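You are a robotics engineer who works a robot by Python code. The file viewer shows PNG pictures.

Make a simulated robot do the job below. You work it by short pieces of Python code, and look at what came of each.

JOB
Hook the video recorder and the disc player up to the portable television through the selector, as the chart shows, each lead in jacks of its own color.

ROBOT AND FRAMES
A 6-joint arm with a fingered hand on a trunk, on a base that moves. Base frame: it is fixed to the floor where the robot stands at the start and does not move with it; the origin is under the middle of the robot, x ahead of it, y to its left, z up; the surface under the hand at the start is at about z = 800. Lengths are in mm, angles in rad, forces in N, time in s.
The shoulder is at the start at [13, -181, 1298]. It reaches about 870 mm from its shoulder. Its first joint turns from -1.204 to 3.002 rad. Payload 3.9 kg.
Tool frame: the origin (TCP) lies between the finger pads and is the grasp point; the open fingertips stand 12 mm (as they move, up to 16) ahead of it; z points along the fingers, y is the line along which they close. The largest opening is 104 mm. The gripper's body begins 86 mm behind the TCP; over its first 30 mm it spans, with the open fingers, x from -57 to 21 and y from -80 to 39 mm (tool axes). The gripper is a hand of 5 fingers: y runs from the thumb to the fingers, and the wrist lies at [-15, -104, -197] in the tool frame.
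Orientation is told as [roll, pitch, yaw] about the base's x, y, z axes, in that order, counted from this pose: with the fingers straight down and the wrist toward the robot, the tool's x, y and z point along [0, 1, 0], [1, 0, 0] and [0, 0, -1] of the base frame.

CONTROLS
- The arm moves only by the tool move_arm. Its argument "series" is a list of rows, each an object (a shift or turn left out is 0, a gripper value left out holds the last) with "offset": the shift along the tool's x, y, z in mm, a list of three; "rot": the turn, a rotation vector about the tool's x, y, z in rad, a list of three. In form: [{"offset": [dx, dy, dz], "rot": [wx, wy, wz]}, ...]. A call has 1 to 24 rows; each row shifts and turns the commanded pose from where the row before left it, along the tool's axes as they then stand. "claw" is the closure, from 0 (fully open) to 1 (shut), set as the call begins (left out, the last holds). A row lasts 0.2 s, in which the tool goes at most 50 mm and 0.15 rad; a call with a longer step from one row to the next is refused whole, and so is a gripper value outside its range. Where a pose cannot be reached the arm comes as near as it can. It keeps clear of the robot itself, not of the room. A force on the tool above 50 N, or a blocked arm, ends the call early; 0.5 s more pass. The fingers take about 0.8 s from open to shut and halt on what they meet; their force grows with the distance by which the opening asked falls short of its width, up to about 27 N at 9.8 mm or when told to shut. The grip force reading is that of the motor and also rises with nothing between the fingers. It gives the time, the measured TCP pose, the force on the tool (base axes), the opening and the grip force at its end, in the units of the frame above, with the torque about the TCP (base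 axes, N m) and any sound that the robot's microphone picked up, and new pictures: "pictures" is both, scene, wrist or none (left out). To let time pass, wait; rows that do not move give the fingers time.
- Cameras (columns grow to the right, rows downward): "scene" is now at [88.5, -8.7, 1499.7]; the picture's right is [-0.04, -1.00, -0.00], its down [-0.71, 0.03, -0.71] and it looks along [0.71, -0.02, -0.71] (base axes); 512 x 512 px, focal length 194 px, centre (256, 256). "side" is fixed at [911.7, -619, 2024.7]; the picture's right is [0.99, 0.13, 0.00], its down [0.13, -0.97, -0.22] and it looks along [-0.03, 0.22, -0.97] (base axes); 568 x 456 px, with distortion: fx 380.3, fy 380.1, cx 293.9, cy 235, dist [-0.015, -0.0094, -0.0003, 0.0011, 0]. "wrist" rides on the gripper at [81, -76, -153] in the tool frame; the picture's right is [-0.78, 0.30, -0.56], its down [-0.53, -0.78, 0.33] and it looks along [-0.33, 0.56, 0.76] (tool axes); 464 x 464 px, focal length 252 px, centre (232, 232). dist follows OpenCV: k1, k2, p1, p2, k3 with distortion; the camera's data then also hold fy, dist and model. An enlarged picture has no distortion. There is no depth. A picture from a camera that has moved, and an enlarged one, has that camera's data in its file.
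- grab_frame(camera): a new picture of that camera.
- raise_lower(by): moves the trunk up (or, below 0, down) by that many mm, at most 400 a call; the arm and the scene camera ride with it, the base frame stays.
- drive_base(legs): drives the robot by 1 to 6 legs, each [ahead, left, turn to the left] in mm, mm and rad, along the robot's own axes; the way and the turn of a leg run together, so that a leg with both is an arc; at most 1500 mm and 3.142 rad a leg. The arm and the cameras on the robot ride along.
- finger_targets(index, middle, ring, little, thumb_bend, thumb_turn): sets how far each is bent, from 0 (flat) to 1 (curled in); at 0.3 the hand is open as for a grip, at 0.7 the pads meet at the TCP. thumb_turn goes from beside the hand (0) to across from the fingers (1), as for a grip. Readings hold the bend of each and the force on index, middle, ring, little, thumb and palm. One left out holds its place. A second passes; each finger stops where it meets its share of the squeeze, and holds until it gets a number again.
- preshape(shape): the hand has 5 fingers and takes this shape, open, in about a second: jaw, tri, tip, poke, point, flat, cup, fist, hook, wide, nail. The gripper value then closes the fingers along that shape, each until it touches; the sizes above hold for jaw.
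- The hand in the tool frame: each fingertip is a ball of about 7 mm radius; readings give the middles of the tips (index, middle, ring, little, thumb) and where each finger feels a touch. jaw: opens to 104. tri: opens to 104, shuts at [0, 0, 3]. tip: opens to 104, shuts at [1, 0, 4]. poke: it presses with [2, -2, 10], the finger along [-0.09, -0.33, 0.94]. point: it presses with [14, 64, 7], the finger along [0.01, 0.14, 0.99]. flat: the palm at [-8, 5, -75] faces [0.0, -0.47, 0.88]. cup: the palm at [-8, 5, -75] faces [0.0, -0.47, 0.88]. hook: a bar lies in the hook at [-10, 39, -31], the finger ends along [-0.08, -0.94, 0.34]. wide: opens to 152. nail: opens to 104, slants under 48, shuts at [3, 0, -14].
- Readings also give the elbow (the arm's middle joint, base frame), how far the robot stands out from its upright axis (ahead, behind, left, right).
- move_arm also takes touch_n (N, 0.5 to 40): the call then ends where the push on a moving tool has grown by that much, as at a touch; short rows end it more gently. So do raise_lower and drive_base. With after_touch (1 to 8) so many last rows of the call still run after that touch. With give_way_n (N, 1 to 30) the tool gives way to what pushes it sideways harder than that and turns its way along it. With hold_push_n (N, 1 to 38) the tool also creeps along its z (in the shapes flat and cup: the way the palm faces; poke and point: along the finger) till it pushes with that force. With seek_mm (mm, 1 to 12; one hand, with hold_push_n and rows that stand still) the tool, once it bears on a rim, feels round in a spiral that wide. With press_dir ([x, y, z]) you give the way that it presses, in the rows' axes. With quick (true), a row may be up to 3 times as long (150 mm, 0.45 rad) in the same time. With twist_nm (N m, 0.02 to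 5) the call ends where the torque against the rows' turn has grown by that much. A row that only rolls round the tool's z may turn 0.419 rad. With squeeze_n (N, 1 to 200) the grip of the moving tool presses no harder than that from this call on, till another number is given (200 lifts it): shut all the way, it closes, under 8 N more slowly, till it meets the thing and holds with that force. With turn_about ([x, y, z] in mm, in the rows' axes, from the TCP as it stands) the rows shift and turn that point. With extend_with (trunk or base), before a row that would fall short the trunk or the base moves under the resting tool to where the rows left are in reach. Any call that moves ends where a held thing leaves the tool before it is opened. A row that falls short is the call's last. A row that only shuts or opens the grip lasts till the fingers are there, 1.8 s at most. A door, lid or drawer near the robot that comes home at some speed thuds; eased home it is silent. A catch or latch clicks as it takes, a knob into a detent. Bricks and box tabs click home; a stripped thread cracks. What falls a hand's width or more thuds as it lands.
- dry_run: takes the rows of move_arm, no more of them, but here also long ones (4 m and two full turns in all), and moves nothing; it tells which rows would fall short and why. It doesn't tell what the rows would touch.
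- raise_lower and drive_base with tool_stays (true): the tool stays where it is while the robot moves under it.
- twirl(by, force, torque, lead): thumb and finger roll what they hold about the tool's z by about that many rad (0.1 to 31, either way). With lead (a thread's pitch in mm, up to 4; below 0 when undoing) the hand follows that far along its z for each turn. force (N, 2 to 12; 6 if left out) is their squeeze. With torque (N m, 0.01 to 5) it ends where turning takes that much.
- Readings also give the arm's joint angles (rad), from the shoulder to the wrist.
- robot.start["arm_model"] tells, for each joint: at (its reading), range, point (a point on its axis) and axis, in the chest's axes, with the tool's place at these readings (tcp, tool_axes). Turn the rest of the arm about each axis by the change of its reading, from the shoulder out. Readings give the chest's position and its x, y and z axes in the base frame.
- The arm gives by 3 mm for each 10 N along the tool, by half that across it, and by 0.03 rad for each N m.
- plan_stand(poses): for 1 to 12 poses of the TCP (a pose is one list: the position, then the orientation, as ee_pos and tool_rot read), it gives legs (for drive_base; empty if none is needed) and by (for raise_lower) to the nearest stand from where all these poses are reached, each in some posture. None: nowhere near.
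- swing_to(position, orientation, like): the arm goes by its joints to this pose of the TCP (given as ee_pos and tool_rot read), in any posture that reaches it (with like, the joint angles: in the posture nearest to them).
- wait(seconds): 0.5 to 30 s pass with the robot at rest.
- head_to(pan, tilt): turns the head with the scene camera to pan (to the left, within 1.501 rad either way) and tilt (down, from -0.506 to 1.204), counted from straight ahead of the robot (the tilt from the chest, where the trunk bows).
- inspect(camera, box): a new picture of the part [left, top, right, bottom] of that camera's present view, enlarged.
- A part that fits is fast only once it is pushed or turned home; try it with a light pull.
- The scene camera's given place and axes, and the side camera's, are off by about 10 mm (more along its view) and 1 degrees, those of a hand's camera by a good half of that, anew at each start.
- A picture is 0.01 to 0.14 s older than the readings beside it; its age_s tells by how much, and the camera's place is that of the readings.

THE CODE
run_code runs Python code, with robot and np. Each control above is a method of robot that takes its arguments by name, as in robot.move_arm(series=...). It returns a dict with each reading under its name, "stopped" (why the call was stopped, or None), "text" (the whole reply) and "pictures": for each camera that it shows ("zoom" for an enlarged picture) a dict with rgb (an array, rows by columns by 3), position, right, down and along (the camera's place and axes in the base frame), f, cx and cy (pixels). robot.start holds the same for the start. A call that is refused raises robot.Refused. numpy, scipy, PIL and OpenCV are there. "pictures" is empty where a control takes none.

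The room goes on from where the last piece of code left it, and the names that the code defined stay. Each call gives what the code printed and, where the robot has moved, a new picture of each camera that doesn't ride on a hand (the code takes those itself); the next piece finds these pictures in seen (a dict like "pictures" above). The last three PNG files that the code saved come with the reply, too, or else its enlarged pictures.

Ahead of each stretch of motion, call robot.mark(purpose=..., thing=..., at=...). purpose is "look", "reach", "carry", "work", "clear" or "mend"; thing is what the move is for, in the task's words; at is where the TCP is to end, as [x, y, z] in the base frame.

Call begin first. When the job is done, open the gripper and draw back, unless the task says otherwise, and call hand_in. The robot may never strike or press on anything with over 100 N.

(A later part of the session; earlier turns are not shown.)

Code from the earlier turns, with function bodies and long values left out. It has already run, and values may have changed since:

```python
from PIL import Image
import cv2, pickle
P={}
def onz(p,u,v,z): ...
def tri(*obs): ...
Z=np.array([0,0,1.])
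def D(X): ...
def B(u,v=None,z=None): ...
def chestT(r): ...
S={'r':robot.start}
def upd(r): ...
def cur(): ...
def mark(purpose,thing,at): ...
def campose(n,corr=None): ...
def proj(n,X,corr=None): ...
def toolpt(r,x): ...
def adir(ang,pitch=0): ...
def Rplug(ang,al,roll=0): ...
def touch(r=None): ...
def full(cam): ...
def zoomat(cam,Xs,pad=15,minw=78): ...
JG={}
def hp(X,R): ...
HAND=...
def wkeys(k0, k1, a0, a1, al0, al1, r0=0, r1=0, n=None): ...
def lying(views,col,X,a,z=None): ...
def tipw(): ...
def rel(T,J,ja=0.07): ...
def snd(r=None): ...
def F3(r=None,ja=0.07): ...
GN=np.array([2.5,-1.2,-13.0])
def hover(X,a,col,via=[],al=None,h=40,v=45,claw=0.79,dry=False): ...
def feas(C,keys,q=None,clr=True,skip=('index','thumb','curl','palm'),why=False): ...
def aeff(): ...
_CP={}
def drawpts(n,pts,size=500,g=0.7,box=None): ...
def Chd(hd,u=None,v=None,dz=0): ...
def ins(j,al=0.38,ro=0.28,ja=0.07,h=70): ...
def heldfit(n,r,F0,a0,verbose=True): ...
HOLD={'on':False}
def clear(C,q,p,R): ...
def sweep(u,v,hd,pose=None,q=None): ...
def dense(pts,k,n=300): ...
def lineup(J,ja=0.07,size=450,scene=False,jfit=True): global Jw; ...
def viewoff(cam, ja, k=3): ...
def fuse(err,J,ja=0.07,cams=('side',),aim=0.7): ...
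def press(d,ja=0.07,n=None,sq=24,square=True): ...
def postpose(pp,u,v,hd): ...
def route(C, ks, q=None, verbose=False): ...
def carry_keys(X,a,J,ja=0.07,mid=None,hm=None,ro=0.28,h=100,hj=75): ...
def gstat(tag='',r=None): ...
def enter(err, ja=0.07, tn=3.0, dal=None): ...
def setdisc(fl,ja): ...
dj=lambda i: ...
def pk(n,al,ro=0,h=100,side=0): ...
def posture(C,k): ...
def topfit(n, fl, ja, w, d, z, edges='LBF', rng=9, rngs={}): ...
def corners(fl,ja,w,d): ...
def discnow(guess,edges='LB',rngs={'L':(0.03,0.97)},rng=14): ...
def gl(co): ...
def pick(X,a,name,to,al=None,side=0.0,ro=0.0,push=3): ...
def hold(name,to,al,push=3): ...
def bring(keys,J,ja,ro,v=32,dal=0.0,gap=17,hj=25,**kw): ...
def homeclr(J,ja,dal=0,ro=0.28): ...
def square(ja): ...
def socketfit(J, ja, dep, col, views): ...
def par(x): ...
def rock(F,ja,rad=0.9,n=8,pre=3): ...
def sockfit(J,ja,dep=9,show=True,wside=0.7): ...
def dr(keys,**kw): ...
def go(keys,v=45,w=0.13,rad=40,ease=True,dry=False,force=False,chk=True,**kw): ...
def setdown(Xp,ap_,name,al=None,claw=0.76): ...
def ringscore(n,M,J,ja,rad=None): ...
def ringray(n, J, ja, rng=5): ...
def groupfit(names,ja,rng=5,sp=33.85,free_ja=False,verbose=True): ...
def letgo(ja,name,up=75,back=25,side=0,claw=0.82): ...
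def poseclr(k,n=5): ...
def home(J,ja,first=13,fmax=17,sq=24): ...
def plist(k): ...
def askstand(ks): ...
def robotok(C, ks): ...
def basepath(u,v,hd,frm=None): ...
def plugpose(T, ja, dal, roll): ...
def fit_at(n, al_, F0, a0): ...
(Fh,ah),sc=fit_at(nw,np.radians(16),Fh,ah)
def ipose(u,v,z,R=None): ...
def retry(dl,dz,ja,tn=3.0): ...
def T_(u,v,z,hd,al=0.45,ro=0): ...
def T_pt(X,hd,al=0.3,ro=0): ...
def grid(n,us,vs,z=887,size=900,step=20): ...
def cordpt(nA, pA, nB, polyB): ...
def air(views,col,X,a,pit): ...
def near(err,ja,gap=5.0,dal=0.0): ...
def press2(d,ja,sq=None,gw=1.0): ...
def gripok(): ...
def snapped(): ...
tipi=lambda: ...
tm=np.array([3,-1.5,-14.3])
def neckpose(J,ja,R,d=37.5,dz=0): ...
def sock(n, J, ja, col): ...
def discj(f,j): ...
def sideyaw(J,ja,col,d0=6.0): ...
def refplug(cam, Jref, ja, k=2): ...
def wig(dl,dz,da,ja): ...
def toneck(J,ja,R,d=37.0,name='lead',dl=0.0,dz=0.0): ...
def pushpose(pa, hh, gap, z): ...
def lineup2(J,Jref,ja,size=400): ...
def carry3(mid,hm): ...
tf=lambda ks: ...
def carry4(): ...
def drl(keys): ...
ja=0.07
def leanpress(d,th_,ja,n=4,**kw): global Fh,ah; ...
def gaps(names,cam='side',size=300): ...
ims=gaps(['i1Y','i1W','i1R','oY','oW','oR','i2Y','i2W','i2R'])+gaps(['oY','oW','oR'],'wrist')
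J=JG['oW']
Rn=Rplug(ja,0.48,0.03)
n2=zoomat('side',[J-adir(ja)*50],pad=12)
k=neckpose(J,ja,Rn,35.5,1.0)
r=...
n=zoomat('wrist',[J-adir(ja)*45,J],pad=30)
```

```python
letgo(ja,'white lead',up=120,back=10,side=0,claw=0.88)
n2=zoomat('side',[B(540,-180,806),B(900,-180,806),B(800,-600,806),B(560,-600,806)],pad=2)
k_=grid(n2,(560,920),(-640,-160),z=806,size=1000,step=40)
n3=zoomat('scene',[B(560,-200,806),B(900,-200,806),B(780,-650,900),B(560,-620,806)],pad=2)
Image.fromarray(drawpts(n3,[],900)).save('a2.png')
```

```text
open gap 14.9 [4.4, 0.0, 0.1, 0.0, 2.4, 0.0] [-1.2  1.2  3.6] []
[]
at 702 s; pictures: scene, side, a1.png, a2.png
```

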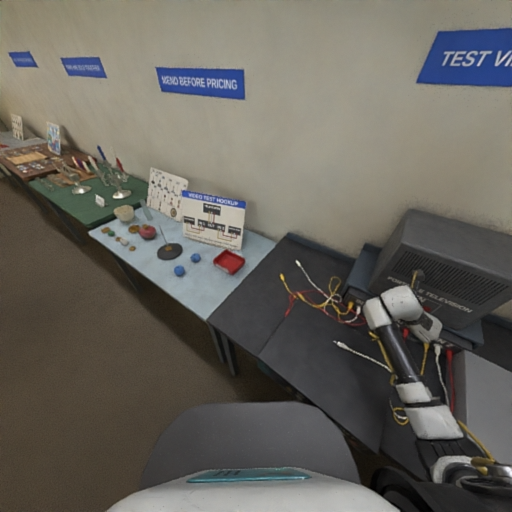

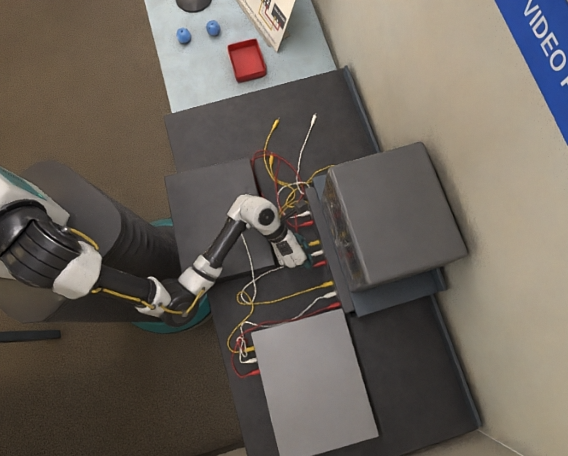

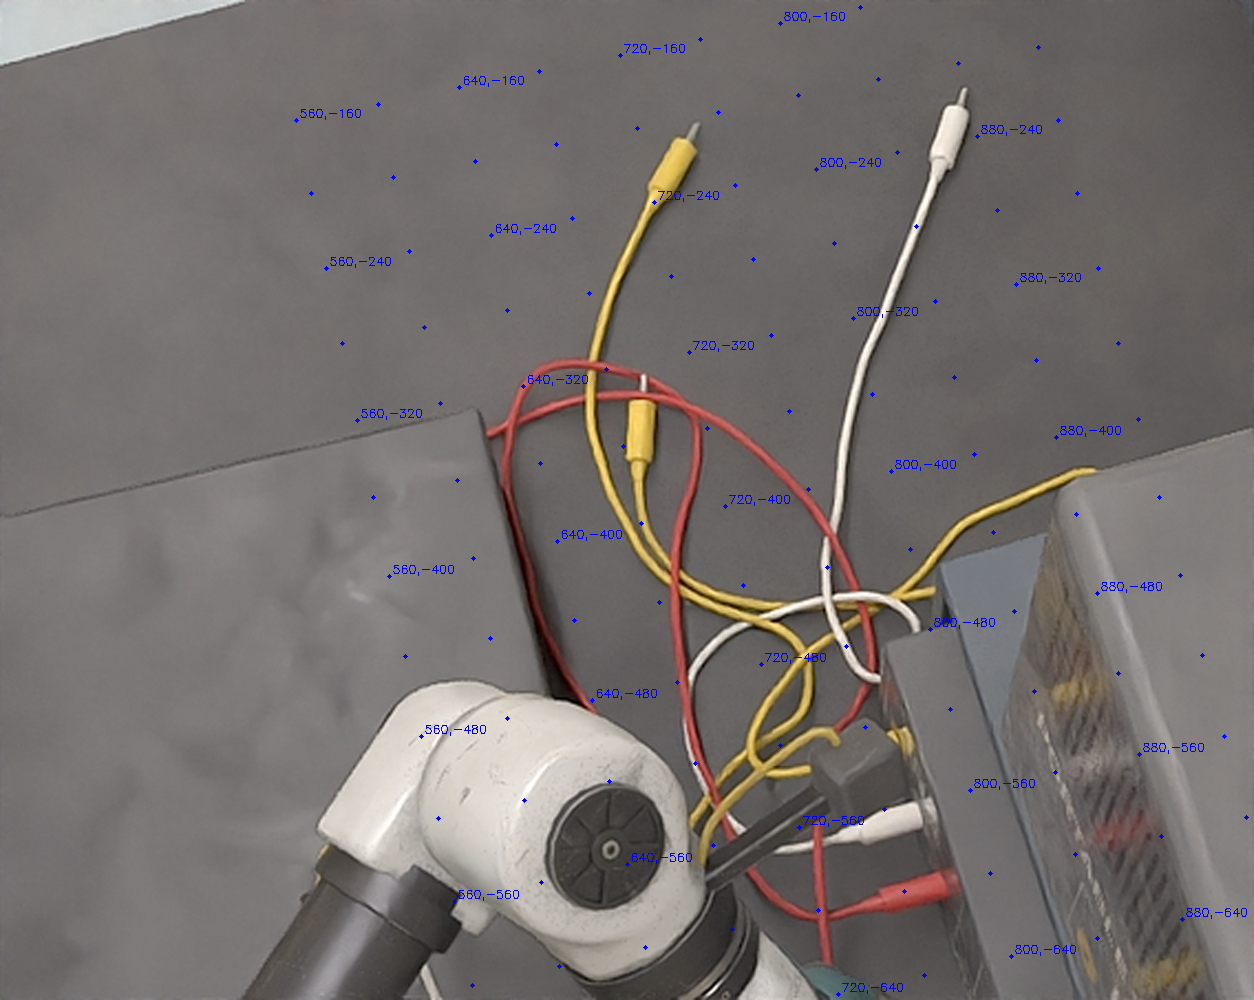

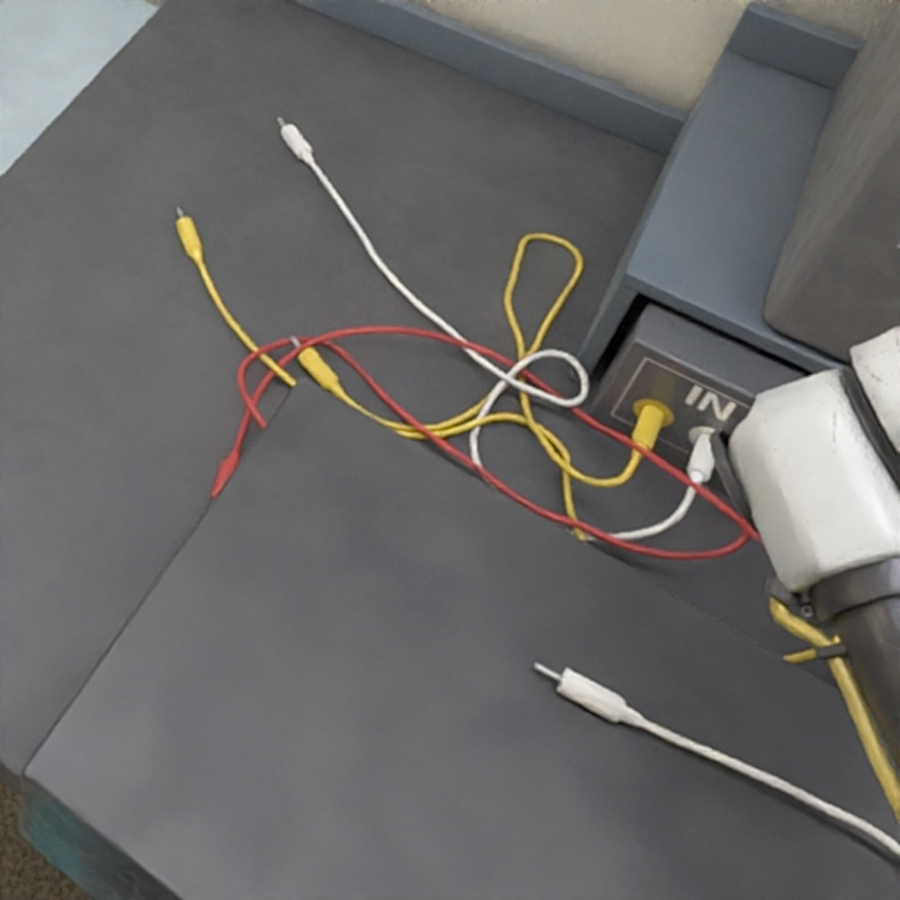

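```python
k3=900/P[n3]['rgb'].shape[0];k2=k_
redS=np.array([(490,435),(540,412),(600,396),(650,397),(700,412),(760,450),(805,493),(835,540),(857,590),(872,660),(865,705),(840,728)])/k2
for px in [(262,390),(300,348),(350,332),(400,330),(450,340),(490,355),(540,382),(600,425)]:
    X,e=cordpt(n3,np.array(px)/k3,n2,redS);print('rB',D(X).round(1),round(e,1))
rAS=np.array([(505,480),(512,420),(535,375),(580,360),(640,378),(690,410),(697,460),(680,540),(675,620),(690,730),(740,850)])/k2
for px in [(240,385),(255,355),(300,342),(340,350),(375,385),(420,430),(480,475),(560,520)]:
    X,e=cordpt(n3,np.array(px)/k3,n2,rAS);print('rA',D(X).round(1),round(e,1))
print('red4',D(onz(n3,228/k3,467/k3,806.2)).round(),D(onz(n3,213/k3,497/k3,806.2)).round())
```

```text
rB [ 650.2 -335.2  810.7] 1.1
rB [ 681.4 -342.4  830.1] 3.0
rB [ 665.  -374.4  895. ] 0.1
rB [ 636.2 -407.2  958.2] 0.1
rB [ 619.9 -435.5  992.7] 10.5
rB [ 734.9 -444.8  855.3] 24.6
rB [ 736.3 -477.6  854.6] 30.0
rB [ 732.4 -518.4  851.4] 18.3
rA [ 643.3 -322.2  812.3] 0.2
rA [ 663.  -320.2  822.6] 0.9
rA [ 648.9 -351.4  881.7] 0.1
rA [ 636.7 -379.3  912.8] 0.2
rA [ 625.8 -406.9  915.9] 0.2
rA [ 683.3 -430.8  817.8] 7.7
rA [ 680.8 -474.   813.3] 2.6
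rA [ 682.3 -524.8  814.4] 1.6
red4 [ 591. -347.  806.] [ 567. -350.  806.]
at 702 s; pictures: none, as the robot has not moved
```

```python
Xc=B(731,-378,845);hc=np.radians(120);Rc=Rplug(hc,0.15)
p,R=cur();ks=[T_(715,-600,990,45,0.35),T_(715,-460,975,95,0.22),hp(Xc+Z*65,Rc)]
o=go(ks+[hp(Xc-Z*20,Rc)],dry=True)
if dr(ks)=='ok':
    mark('reach','red lead',hp(Xc,Rc)[0])
    r=go(ks,v=42,rad=35,claw=0.79);print(r['force'])
    nw=zoomat('wrist',[Xc,Xc+adir(hc)*70,Xc-adir(hc)*50],pad=50);kw_=800/P[nw]['rgb'].shape[0]
    Image.fromarray(drawpts(nw,proj(nw,[Xc,Xc-Z*20,Xc-Z*40]),800)).save('a1.png')
```

```text
robot: ok
n 19 err 0 margin 0.28 maxdq 0.17 end [ 0.48  0.11  0.    0.99  0.17 -0.81  0.13] | clear [('thumb-desk', 24, 18), ('index-desk', 25, 18), ('curl-desk', 28, 18)]
  min cone 0.38
[0.0, -0.2, 0.7]
at 706 s; pictures: scene, side, a1.png
```

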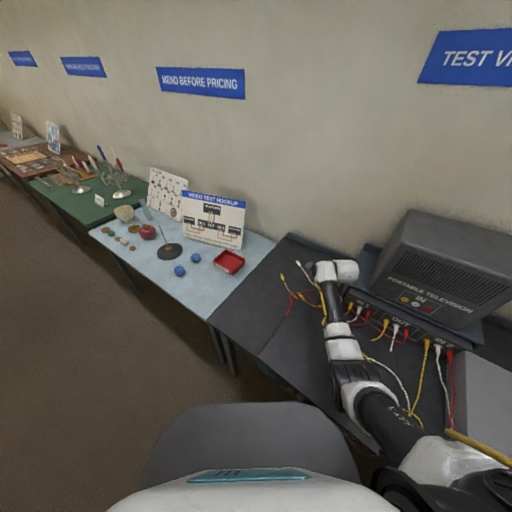

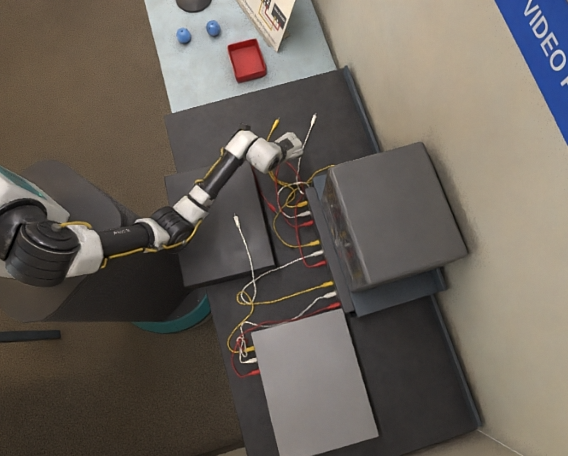

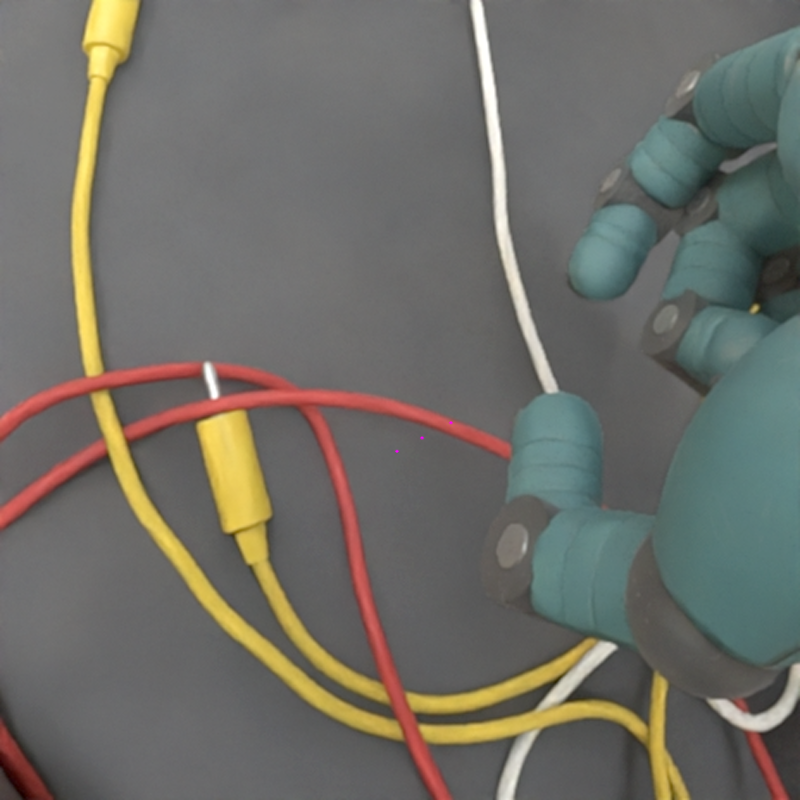

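```python
for px in [(110,446),(220,405),(310,397),(380,405),(445,425),(505,450)]:
    X,e=cordpt(nw,np.array(px)/kw_,n2,redS);print('rB',D(X).round(1),round(e,1))
for px in [(100,381),(205,371),(300,395),(340,470),(360,580),(400,705)]:
    X,e=cordpt(nw,np.array(px)/kw_,n2,rAS);print('rA',D(X).round(1),round(e,1))
print(D(campose(nw)[0]))
```

```text
rB [ 672.  -334.3  809.4] 0.3
rB [ 698.  -340.5  809.3] 0.1
rB [ 784.1 -344.7  609.4] 0.1
rB [ 742.6 -365.3  784.3] 0.0
rB [ 741.9 -379.7  816.7] 0.9
rB [ 739.3 -391.6  843.4] 0.4
rA [ 678.4 -319.   806.9] 0.2
rA [ 717.8 -322.3  737.9] 0.0
rA [ 715.6 -350.2  811.5] 2.0
rA [ 686.3 -368.2  897.6] 0.1
rA [ 668.1 -377.9  938.7] 0.2
rA [ 659.7 -386.4  957.8] 0.2
[ 637.92 -361.02 1052.6 ]
at 706 s; pictures: none, as the robot has not moved
```

```python
rB3=np.array([(235,445),(262,390),(280,365),(300,348),(325,337),(350,332),(400,330),(450,340),(490,355),(540,382),(600,425)])/k3
for px in [(110,446),(220,405),(310,397),(380,405),(445,425),(505,450)]:
    X,e=cordpt(nw,np.array(px)/kw_,n3,rB3);print('rB',D(X).round(1),round(e,1))
rA3=np.array([(262,425),(240,385),(255,355),(280,344),(300,342),(340,350),(375,385),(420,430),(480,475),(560,520)])/k3
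for px in [(100,381),(205,371),(300,395),(340,470),(360,580),(400,705)]:
    X,e=cordpt(nw,np.array(px)/kw_,n3,rA3);print('rA',D(X).round(1),round(e,1))
```

```text
rB [ 672.1 -334.2  808.9] 0.1
rB [ 696.8 -341.   814.1] 0.0
rB [ 716.5 -352.2  814.4] 0.1
rB [ 731.3 -364.8  813.2] 0.1
rB [ 742.3 -379.8  815.8] 0.2
rB [ 753.4 -395.9  814.4] 0.1
rA [ 678.1 -319.3  808.4] 0.1
rA [ 701.4 -330.2  802.4] 0.1
rA [ 722.6 -349.2  789.7] 0.0
rA [ 719.6 -373.1  790.8] 0.1
rA [ 704.5 -398.3  801.4] 0.1
rA [ 696.  -428.9  799.4] 0.2
at 706 s; pictures: none, as the robot has not moved
```

```python
Xc=B(740,-376.5,808.5);hc=np.radians(126);Rc=Rplug(hc,0.15)
r=go([hp(Xc+Z*35,Rc),hp(Xc,Rc)],v=20,rad=10);print(r['force'],touch(),D(toolpt(r,GN)).round(1))
nw=zoomat('wrist',[Xc,Xc+adir(hc)*30],pad=50);a1_=drawpts(nw,[],500)
r=upd(robot.move_arm(series=[{}]*3,claw=1.0,squeeze_n=10));gstat();print(r['force'])
nw=zoomat('wrist',[Xc,Xc+adir(hc)*30],pad=50)
Image.fromarray(np.hstack([a1_,drawpts(nw,[],500)])).save('a1.png')
```

```text
[0.2, 0.3, 0.7] [] [ 738.9 -377.6  809. ]
 t 710.5 gap 0.0 ff 0.1 0.1 mot 9.6 tips [  4.    4.3 -11.2] [  2.3  -5.2 -13.3] [] 0.76 0.55
[0.1, 0.2, 0.4]
at 711 s; pictures: scene, side, a1.png
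```

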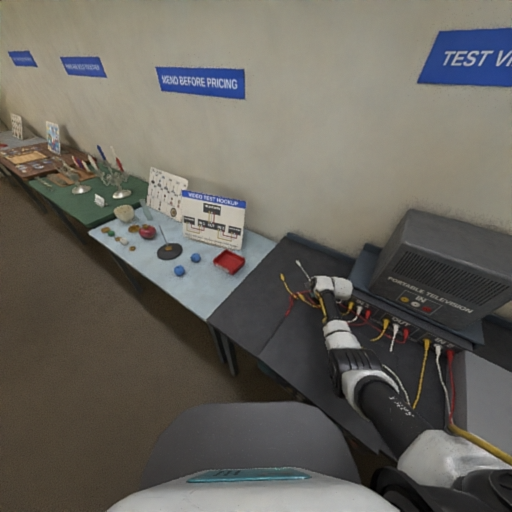

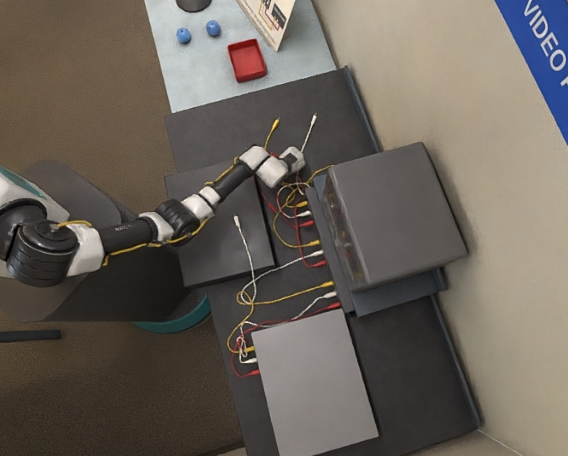

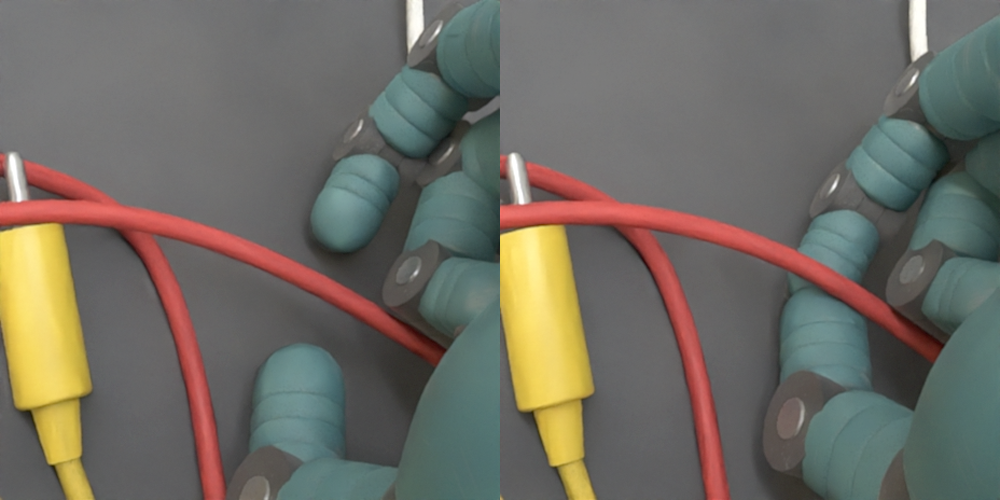

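```python
ks=[T_(735,-382,900,124,0.15),T_(715,-408,1000,118,0.18),T_(670,-460,1035,108,0.2)]
ks2=[T_(612,-560,985,98,0.25),T_(605,-650,908,92,0.25)]
mark('carry','red lead',ks2[-1][0])
o=go(ks+ks2,dry=True)
if dr(ks)=='ok':
    r=go(ks,v=22,rad=30);print(r['force'],snd())
    n2=zoomat('side',[B(540,-180,806),B(900,-180,806),B(800,-600,806),B(560,-600,806)],pad=2);nw=full('wrist');n3=zoomat('scene',[B(560,-200,806),B(900,-200,806),B(780,-650,900),B(560,-620,806)],pad=2)
    Image.fromarray(np.hstack([drawpts(n2,[],560),drawpts(nw,[],560),drawpts(n3,[],560)])).save('a1.png')
```

```text
robot: ok
n 13 err 0 margin 0.29 maxdq 0.2 end [-0.67  0.89  0.    2.07  0.07 -0.82  1.48] | clear [('thumb-rec', 14, 12), ('index-rec', 15, 12), ('curl-rec', 16, 12)]
  min cone 0.21
[0.4, 0.9, 0.7] []
at 714 s; pictures: scene, side, a1.png
```

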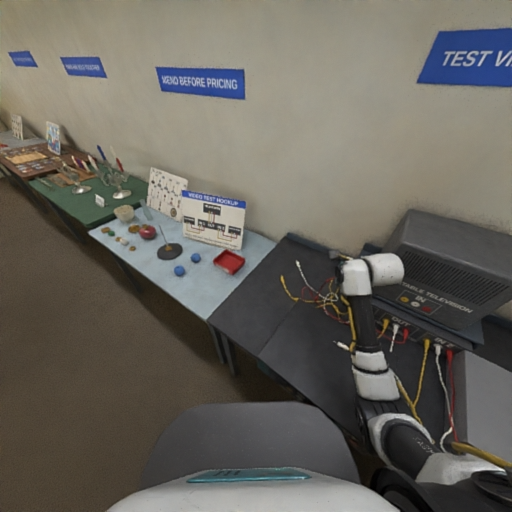

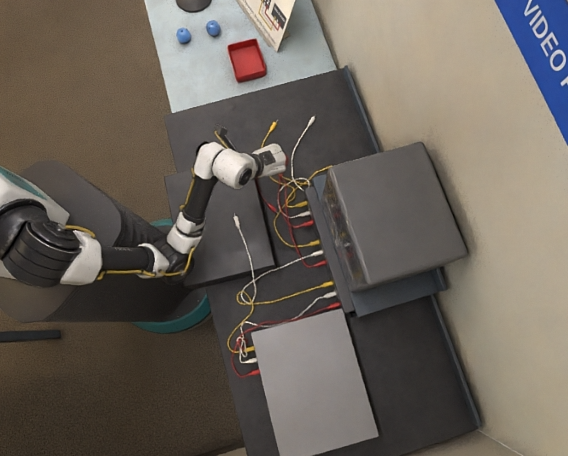

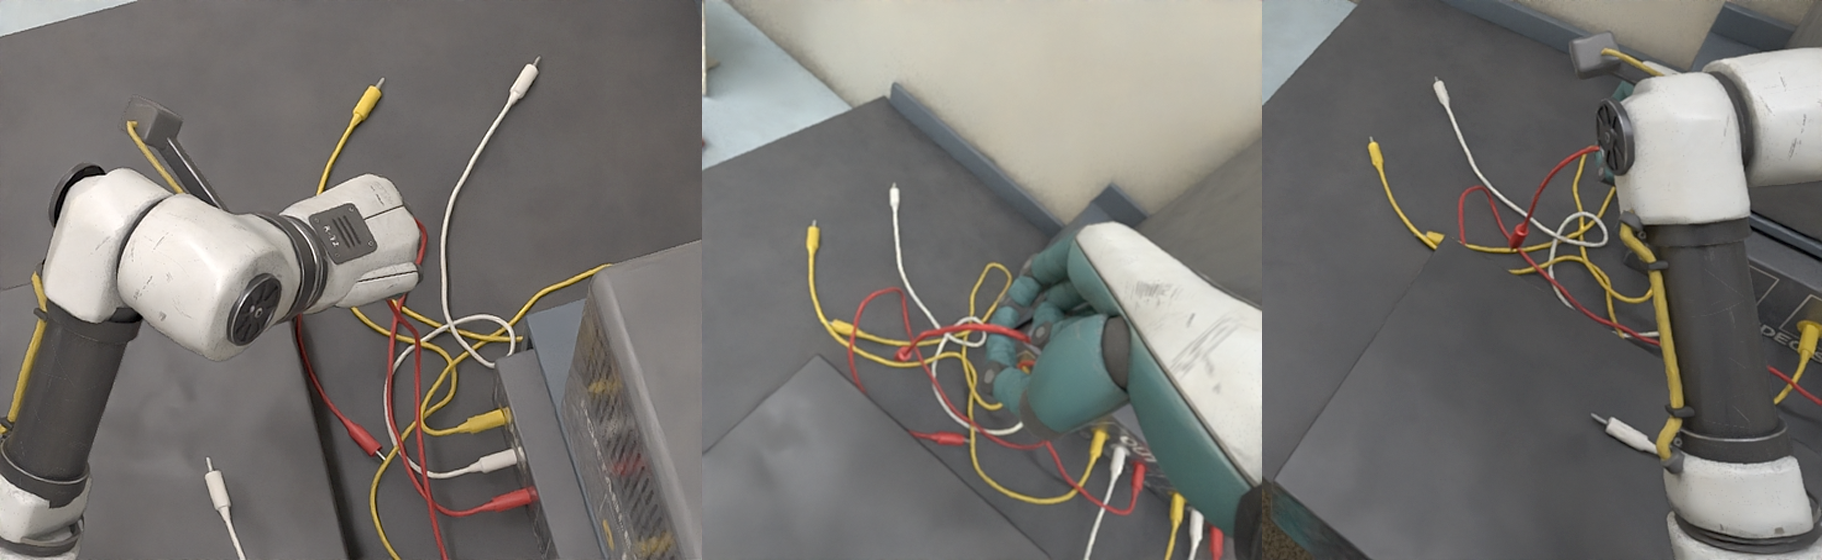

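```python
g=toolpt(S['r'],GN)
nwz=zoomat('wrist',[B(660,-400,900)],pad=70);n3z=zoomat('scene',[B(660,-400,900)],pad=20)
kw_=560/P[nw]['rgb'].shape[0];k3=560/P[n3]['rgb'].shape[0]
X,e=tri((nw,(904-702)/kw_,355/kw_),(n3,(1519-1262)/k3,238/k3));print(D(X).round(),e,D(g).round())
Image.fromarray(np.hstack([drawpts(nwz,[],560),drawpts(n3z,[],560)])).save('a1.png')
```

```text
[ 676. -421.  872.] [0.4, 0.4] [ 670. -459. 1037.]
at 716 s; pictures: a1.png
```

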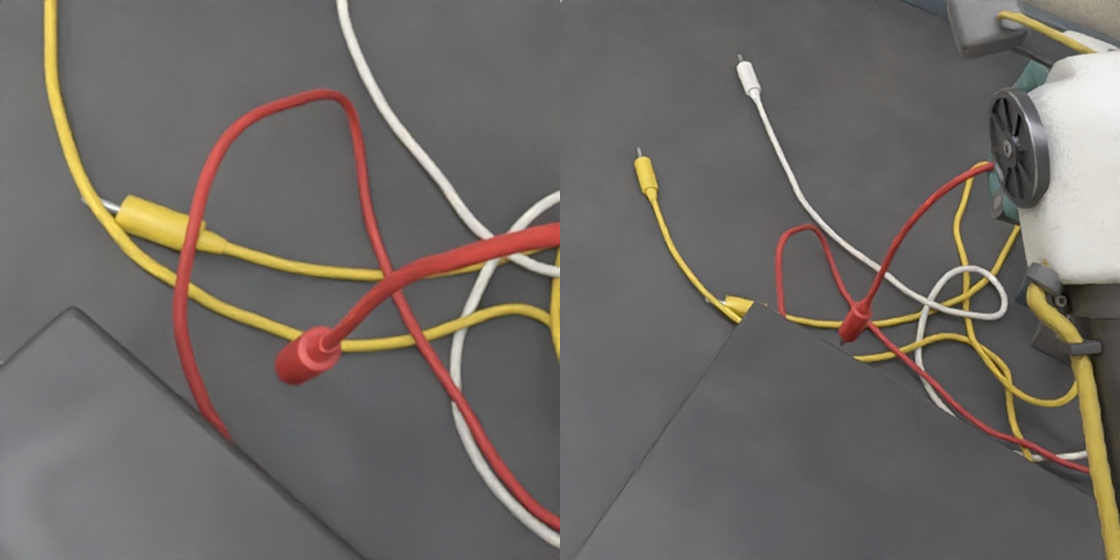

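```python
ks=[T_(655,-470,1095,104,0.2),T_(592,-462,1092,98,0.2),T_(588,-520,1005,88,0.22),T_(588,-612,915,80,0.25)]
o=go(ks,dry=True)
```

```text
robot: ok
n 9 err 0 margin 0.16 maxdq 0.23 end [-0.46  0.48  0.    2.13 -0.09 -1.16  1.3 ] | clear [('thumb-rec', 21, 8), ('index-rec', 22, 8), ('curl-rec', 23, 8)]
  min cone 0.4
at 718 s; pictures: scene, side
```

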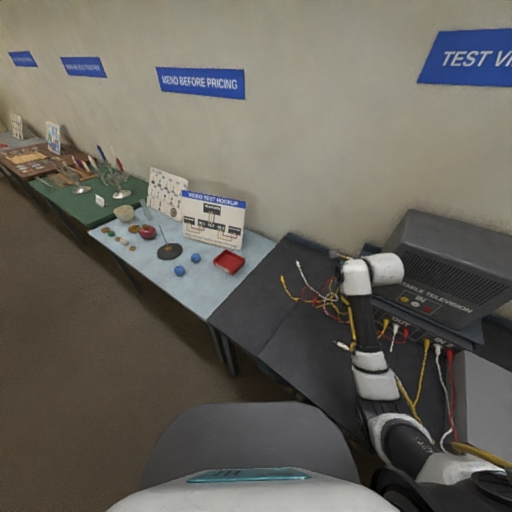

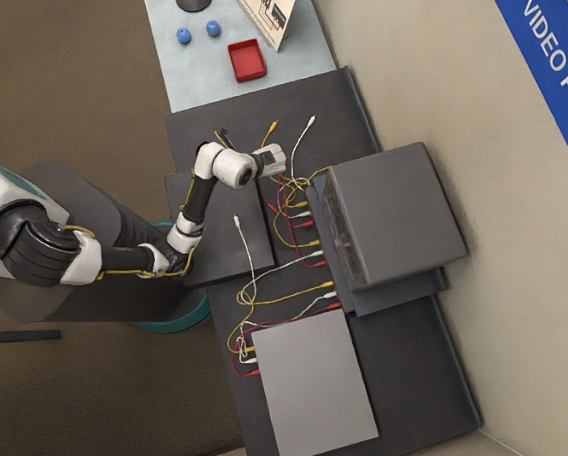

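```python
r=go(ks,v=24,rad=30);print(r['force'],snd())
mark('clear','red lead',B(590,-560,990))
r=upd(robot.move_arm(series=[{}]*2,claw=0.55))
p,R=cur();r=go([(p+Z*45,R),T_(600,-590,1000,70,0.4)],v=30,rad=20);print(r['force'],snd())
n2=zoomat('side',[B(480,-360,900),B(760,-360,850),B(780,-760,850),B(480,-700,900)],pad=2);k_=grid(n2,(480,760),(-760,-360),z=901,size=900,step=40)
nw=full('wrist');Image.fromarray(drawpts(nw,[],600)).save('a2.png')
```

```text
[0.7, 0.6, 0.1] []
[0.3, -0.3, -0.3] []
at 728 s; pictures: scene, side, a1.png, a2.png
```

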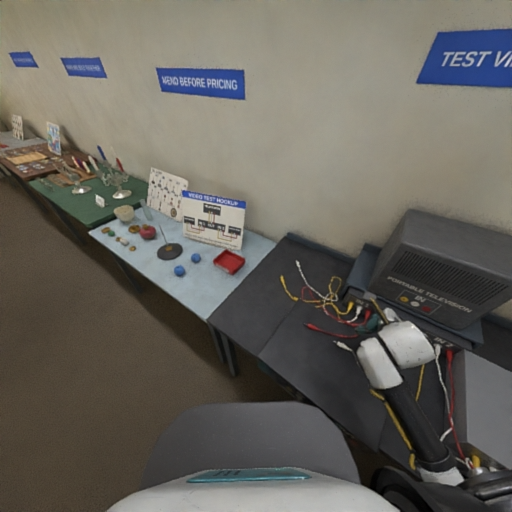

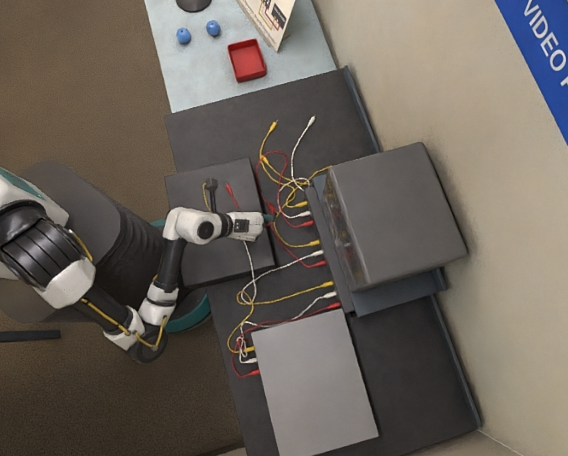

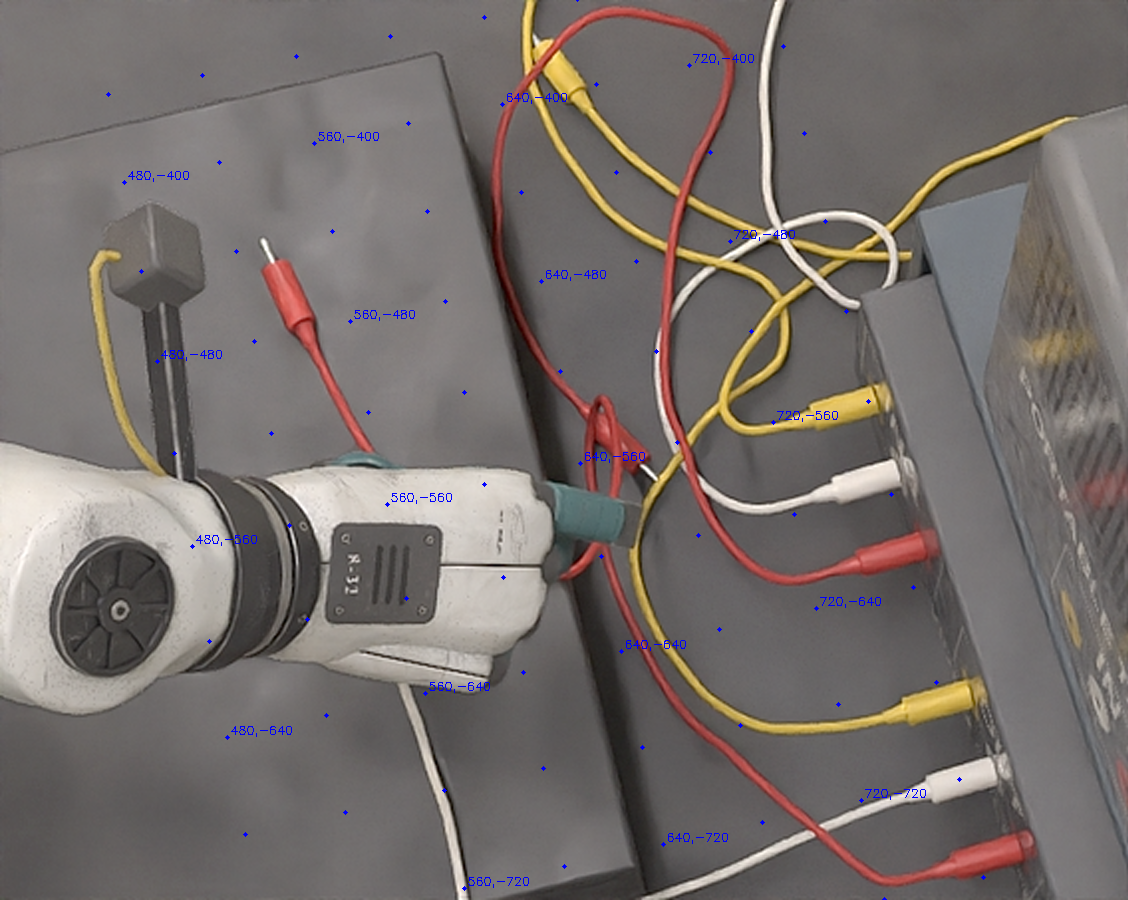

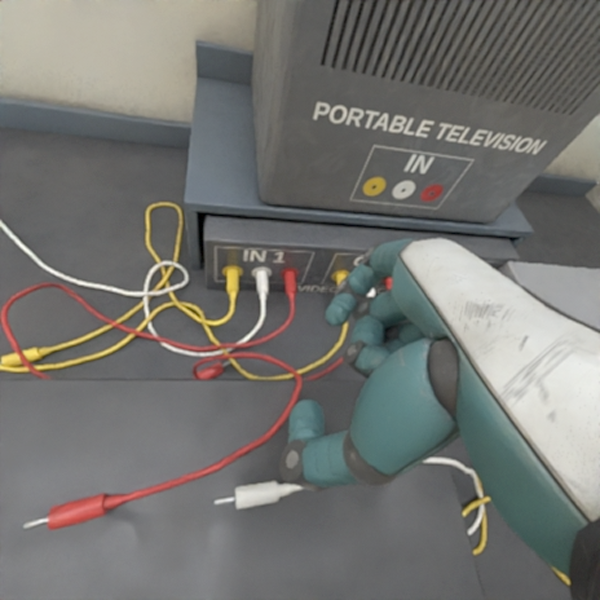

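```python
ZR=901.2
X4,a4,s=lying([n2],'r',B(538,-462,ZR),np.radians(101),z=ZR);print(D(X4).round(1),np.degrees(a4))
Jy,obs=groupfit(['tvY','tvW','tvR'],0.07,rng=5)
n=zoomat('wrist',[JG['tvY'],JG['tvR']],pad=20);ns=zoomat('scene',[JG['tvY'],JG['tvR']],pad=10)
ob=[]
for k in ('tvY','tvW','tvR'):
    uv,_=ringray(n,JG[k],0.07,5);uv2,_=ringray(ns,JG[k],0.07,5);X,e=tri((n,*np.ravel(uv)),(ns,*np.ravel(uv2)));print(k,D(X).round(1),e,rel(X,JG[k]).round(1))
Image.fromarray(np.hstack([drawpts(n,proj(n,[JG[k] for k in ('tvY','tvW','tvR')]),500),drawpts(ns,proj(ns,[JG[k] for k in ('tvY','tvW','tvR')]),500)])).save('a1.png')
C=chestT(S['r'])
print([ (ro,feas(C,ins('tvR',0.52,ro,h=30),why=True)) for ro in (-0.25,0,0.15)],[ (ro,feas(C,ins('tvW',0.52,ro,h=30),why=True)) for ro in (-0.25,)],[ (ro,feas(C,ins('tvY',0.52,ro,h=30),why=True)) for ro in (-0.25,)])
print(feas(C,[hp(X4,Rplug(a4,0.55)),hp(X4+Z*60,Rplug(a4,0.55))],why=True))
```

```text
[ 538.1 -467.2  901.2] 102.84372766531173
group [ 811.1 -679.3  953.9] dja 0.0 res [-0.01  0.11 -0.01 -0.01  0.02 -0.11  0.  ]
tvY [ 812.3 -679.2  954. ] [0.7, 0.7] [ 1.7 -1.4 -0.5]
tvW [ 814.5 -713.1  954. ] [0.8, 0.8] [ 1.6 -1.5 -0.5]
tvR [ 817.2 -747.3  953.6] [0.8, 0.8] [ 1.8 -1.9 -0.9]
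[(-0.25, (-0.01, 'cam-tv')), (0, (-0.01, 'cam-tv')), (0.15, (-0.01, 'cam-tv'))] [(-0.25, (-0.0, 'cam-tv'))] [(-0.25, (-0.0, 'cam-tv'))]
(0.27, 'lim')
at 728 s; pictures: a1.png
```

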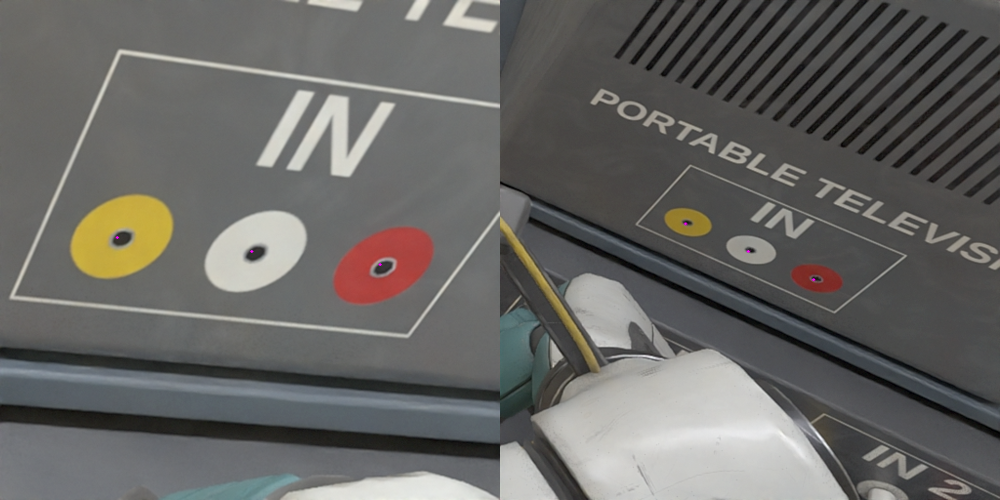

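```python
for i,k in enumerate(('tvY','tvW','tvR')): JG[k]=B(811.5,-679.3,954.0)+adir(0.07-np.pi/2)*33.85*i
ALT=0.55;mark('reach','red lead',hp(X4,Rplug(a4,ALT))[0])
X4b,a4b=hover(X4,a4,'r',via=[],al=ALT,h=38,v=40)
```

```text
plug [ 539.5 -466.7  901.2] 102.8 shift [ 0.1 -1.4  0. ] score 264
at 730 s; pictures: scene, side, a1.png
```

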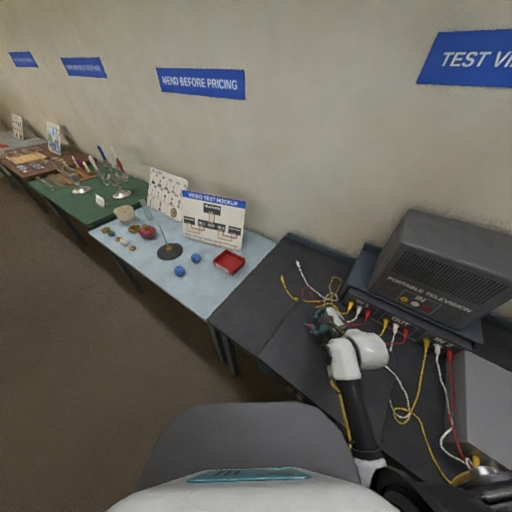

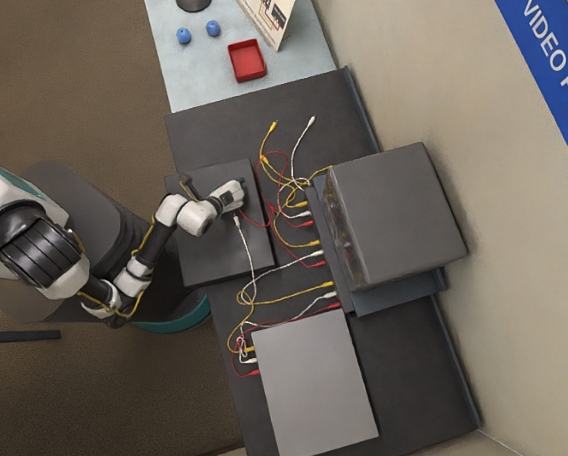

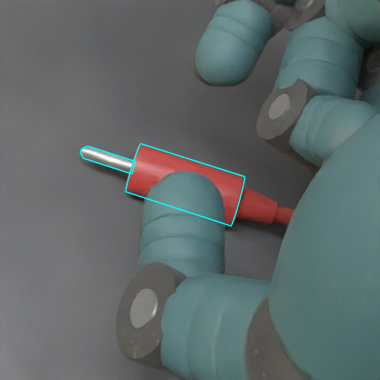

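```python
J=JG['tvR'];ja=0.07
ok=pick(X4b-adir(a4b)*1.5,a4b,'red lead',plugpose(J,ja,0,0)[0],al=ALT);print(ok)
```

```text
down G [ 542.5 -470.7  901.8] [-3.1 -2.   0.6] [-0.1, -0.4, 2.6] ['touch: [-, -, -, -, [-2.9, -21.4, -6.9]]']
shut G [ 541.8 -471.8  901. ] gap 7.3 [5.6, 0.0, 0.0, 0.0, 7.9, 0.1] ['touch: [[3.2, 5.5, -14.0], -, -, -, [0.7, -9.7, -11.7]]'] [-0.5, -0.4, 2.2]
lifted [10.6, 0.0, 0.0, 0.1, 10.8, 0.0] ['touch: [[4.1, 4.3, -12.3], -, -, -, [3.4, -8.3, -12.9]]']
held [18.7]: ahead 18.4 off [-1.4 -0.8  2.8] al 24.1 yaw -7.6
True
at 735 s; pictures: scene, side, a1.png
```

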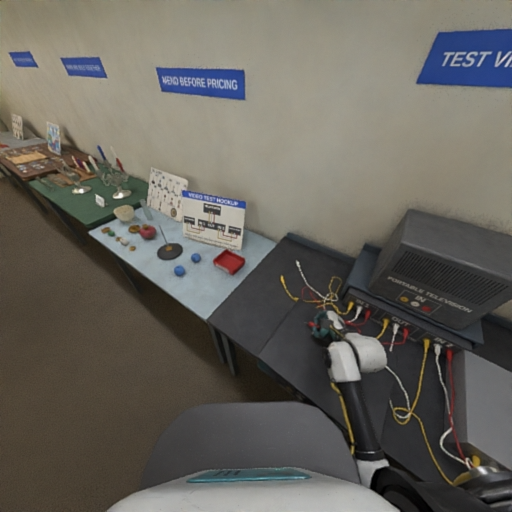

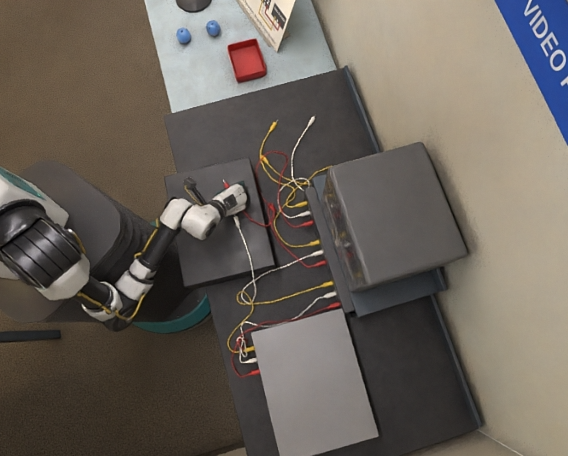

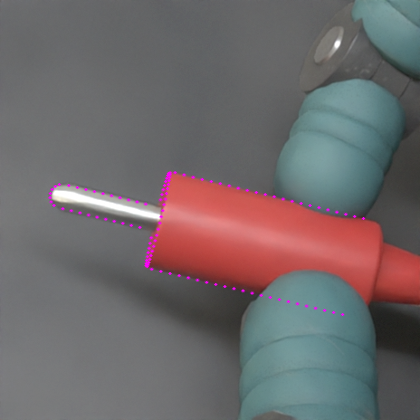

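```python
p,R=cur();nw=zoomat('wrist',[toolpt(S['r'],Fh-ah*8)],pad=5);_CP[nw]=campose(nw)
for al_ in (20,23,26,29,32,35):
    (F_,a_),s=fit_at(nw,np.radians(al_),Fh,ah);print(al_,round(s,2),((F_-GN)@a_).round(1),np.degrees(np.arcsin(a_[1])).round(1))
Fw=p+R@Fh;ns=zoomat('scene',[Fw],pad=4);n2=zoomat('side',[Fw],pad=4)
Image.fromarray(np.hstack([drawpts(nw,[],600),drawpts(ns,proj(ns,[Fw,tipw()]),600,box=(proj(ns,Fw),70)),drawpts(n2,proj(n2,[Fw,tipw()]),600,box=(proj(n2,Fw),70))])).save('a1.png')
o=R.T@(campose(nw)[0]-p);d=Fh-o;print('edge-on alpha',np.degrees(np.arctan2(-d[0],d[2])))
```

```text
20 14.42 18.6 -5.5
23 19.19 18.4 -8.2
26 16.65 18.6 -7.5
29 15.56 18.7 -5.4
32 15.06 18.8 -4.0
35 14.47 18.7 -1.9
edge-on alpha 23.85415766089047
at 735 s; pictures: a1.png
```

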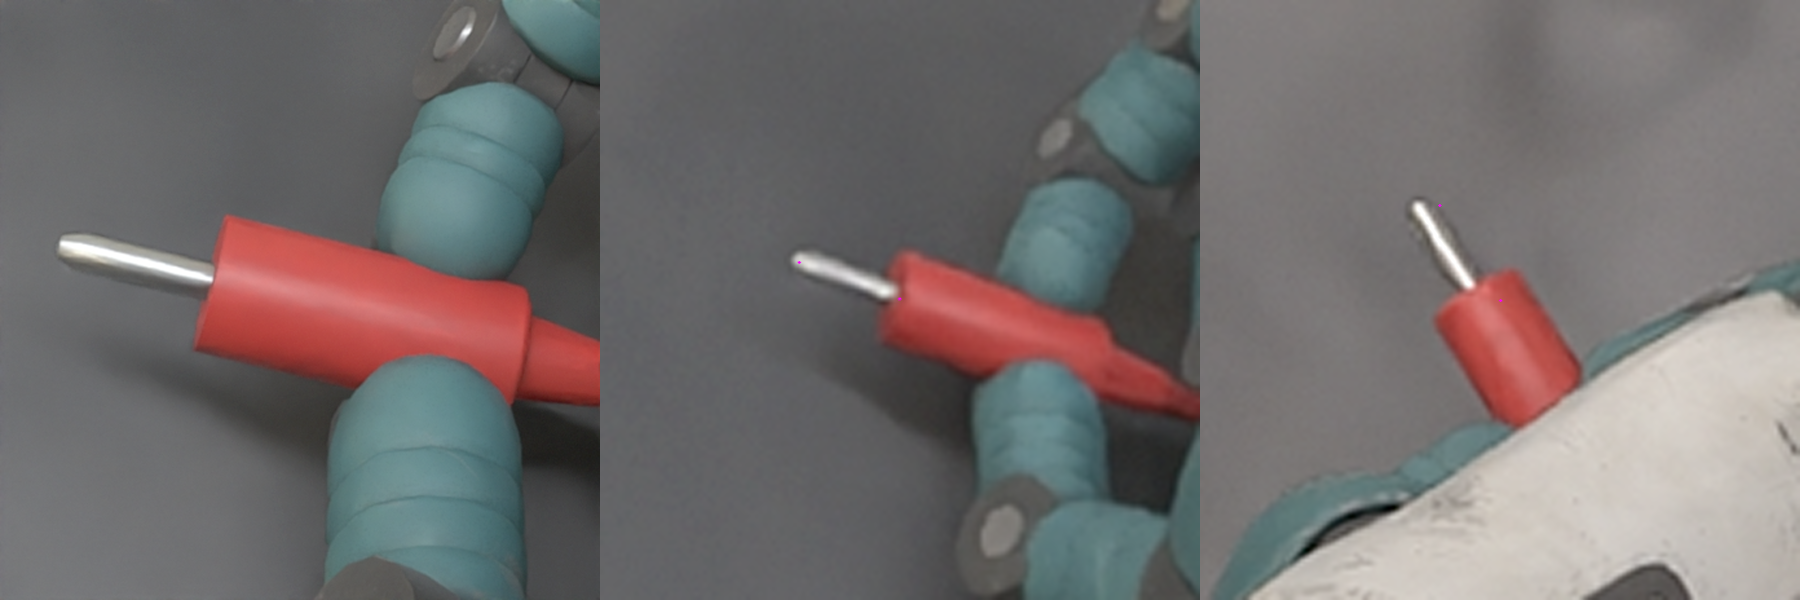

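```python
Fh,ah=fit_at(nw,np.radians(24),Fh,ah)[0]
RO=0.05;DAL=0.07
k0=hp(X4b+Z*60,Rplug(a4b-0.1,ALT));m=T_(600,-640,985,50,0.52);tg=plugpose(J-adir(ja)*45+Z*15,ja,DAL,RO)
keys=[k0]+wkeys(k0,m,a4b-0.1,np.radians(50),ALT,0.52)+wkeys(m,tg,np.radians(50),ja,0.52,aeff()+DAL,0,RO)[:-1]+[tg]
o=go(keys+[plugpose(J-adir(ja)*12,ja,DAL,RO)],dry=True)
for d in (0,5,9,14):
    HOLD['on']=False;print(d,poseclr(plugpose(J+adir(ja)*d,ja,DAL,RO),3));HOLD['on']=True
```

```text
robot: ok
n 17 err 0 margin 0.24 maxdq 0.17 end [ 0.14  0.6   0.    1.47 -0.15 -1.69  2.38] | clear [('plug-tv', 9, 16), ('cam-tv', 12, 16)]
  min cone 0.28
0 (np.float64(0.34), [('cam-tv', 0), ('thumb-tv', 20), ('index-tv', 29)])
5 (np.float64(0.36), [('cam-tv', -4), ('thumb-tv', 15), ('index-tv', 24)])
9 (np.float64(0.36), [('cam-tv', -8), ('thumb-tv', 11), ('index-tv', 20)])
14 (np.float64(0.38), [('cam-tv', -13), ('thumb-tv', 6), ('index-tv', 15)])
at 735 s; pictures: scene, side
```

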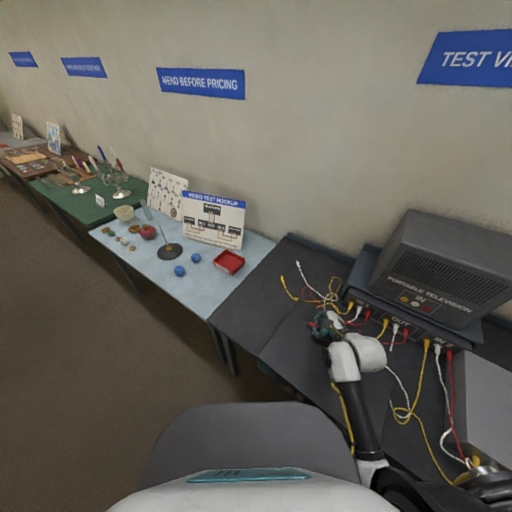

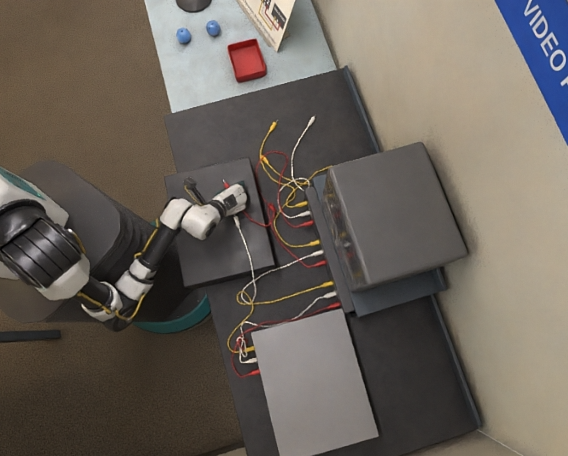

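```python
r=go(keys,v=32,w=0.11,rad=30);print(r['force'],r['finger forces'],snd())
err=lineup(J,ja,size=400,scene=True)
for d in (0,5,9,14):
    HOLD['on']=False;print(d,[poseclr(plugpose(J+adir(ja)*d,ja,dal,RO),1)[1] for dal in (0.07,0.14,0.2)]);HOLD['on']=True
```

```text
[-0.3, 0.1, -1.2] [10.7, 0.0, 0.0, 0.0, 10.7, 0.0] []
held [22.4]: ahead 19.9 off [-1.5 -1.1  3.1] al 23.5 yaw -6.3
jack by wrist [-0.3  0.9  0. ] tip rel [-42.   -2.7  14.7] axis [ 1.   -0.02  0.08] [10.7, 0.0, 0.0, 0.0, 10.7, 0.0] ['touch: [[4.6, 3.6, -12.5], -, -, -, [2.9, -8.3, -13.0]]']
0 [[('cam-tv', 2)], [('cam-tv', 13)], [('cam-tv', 23)]]
5 [[('cam-tv', -2)], [('cam-tv', 8)], [('cam-tv', 18)]]
9 [[('cam-tv', -6)], [('cam-tv', 4)], [('cam-tv', 14)]]
14 [[('cam-tv', -11)], [('cam-tv', 0)], [('cam-tv', 9)]]
at 739 s; pictures: scene, side, a1.png
```

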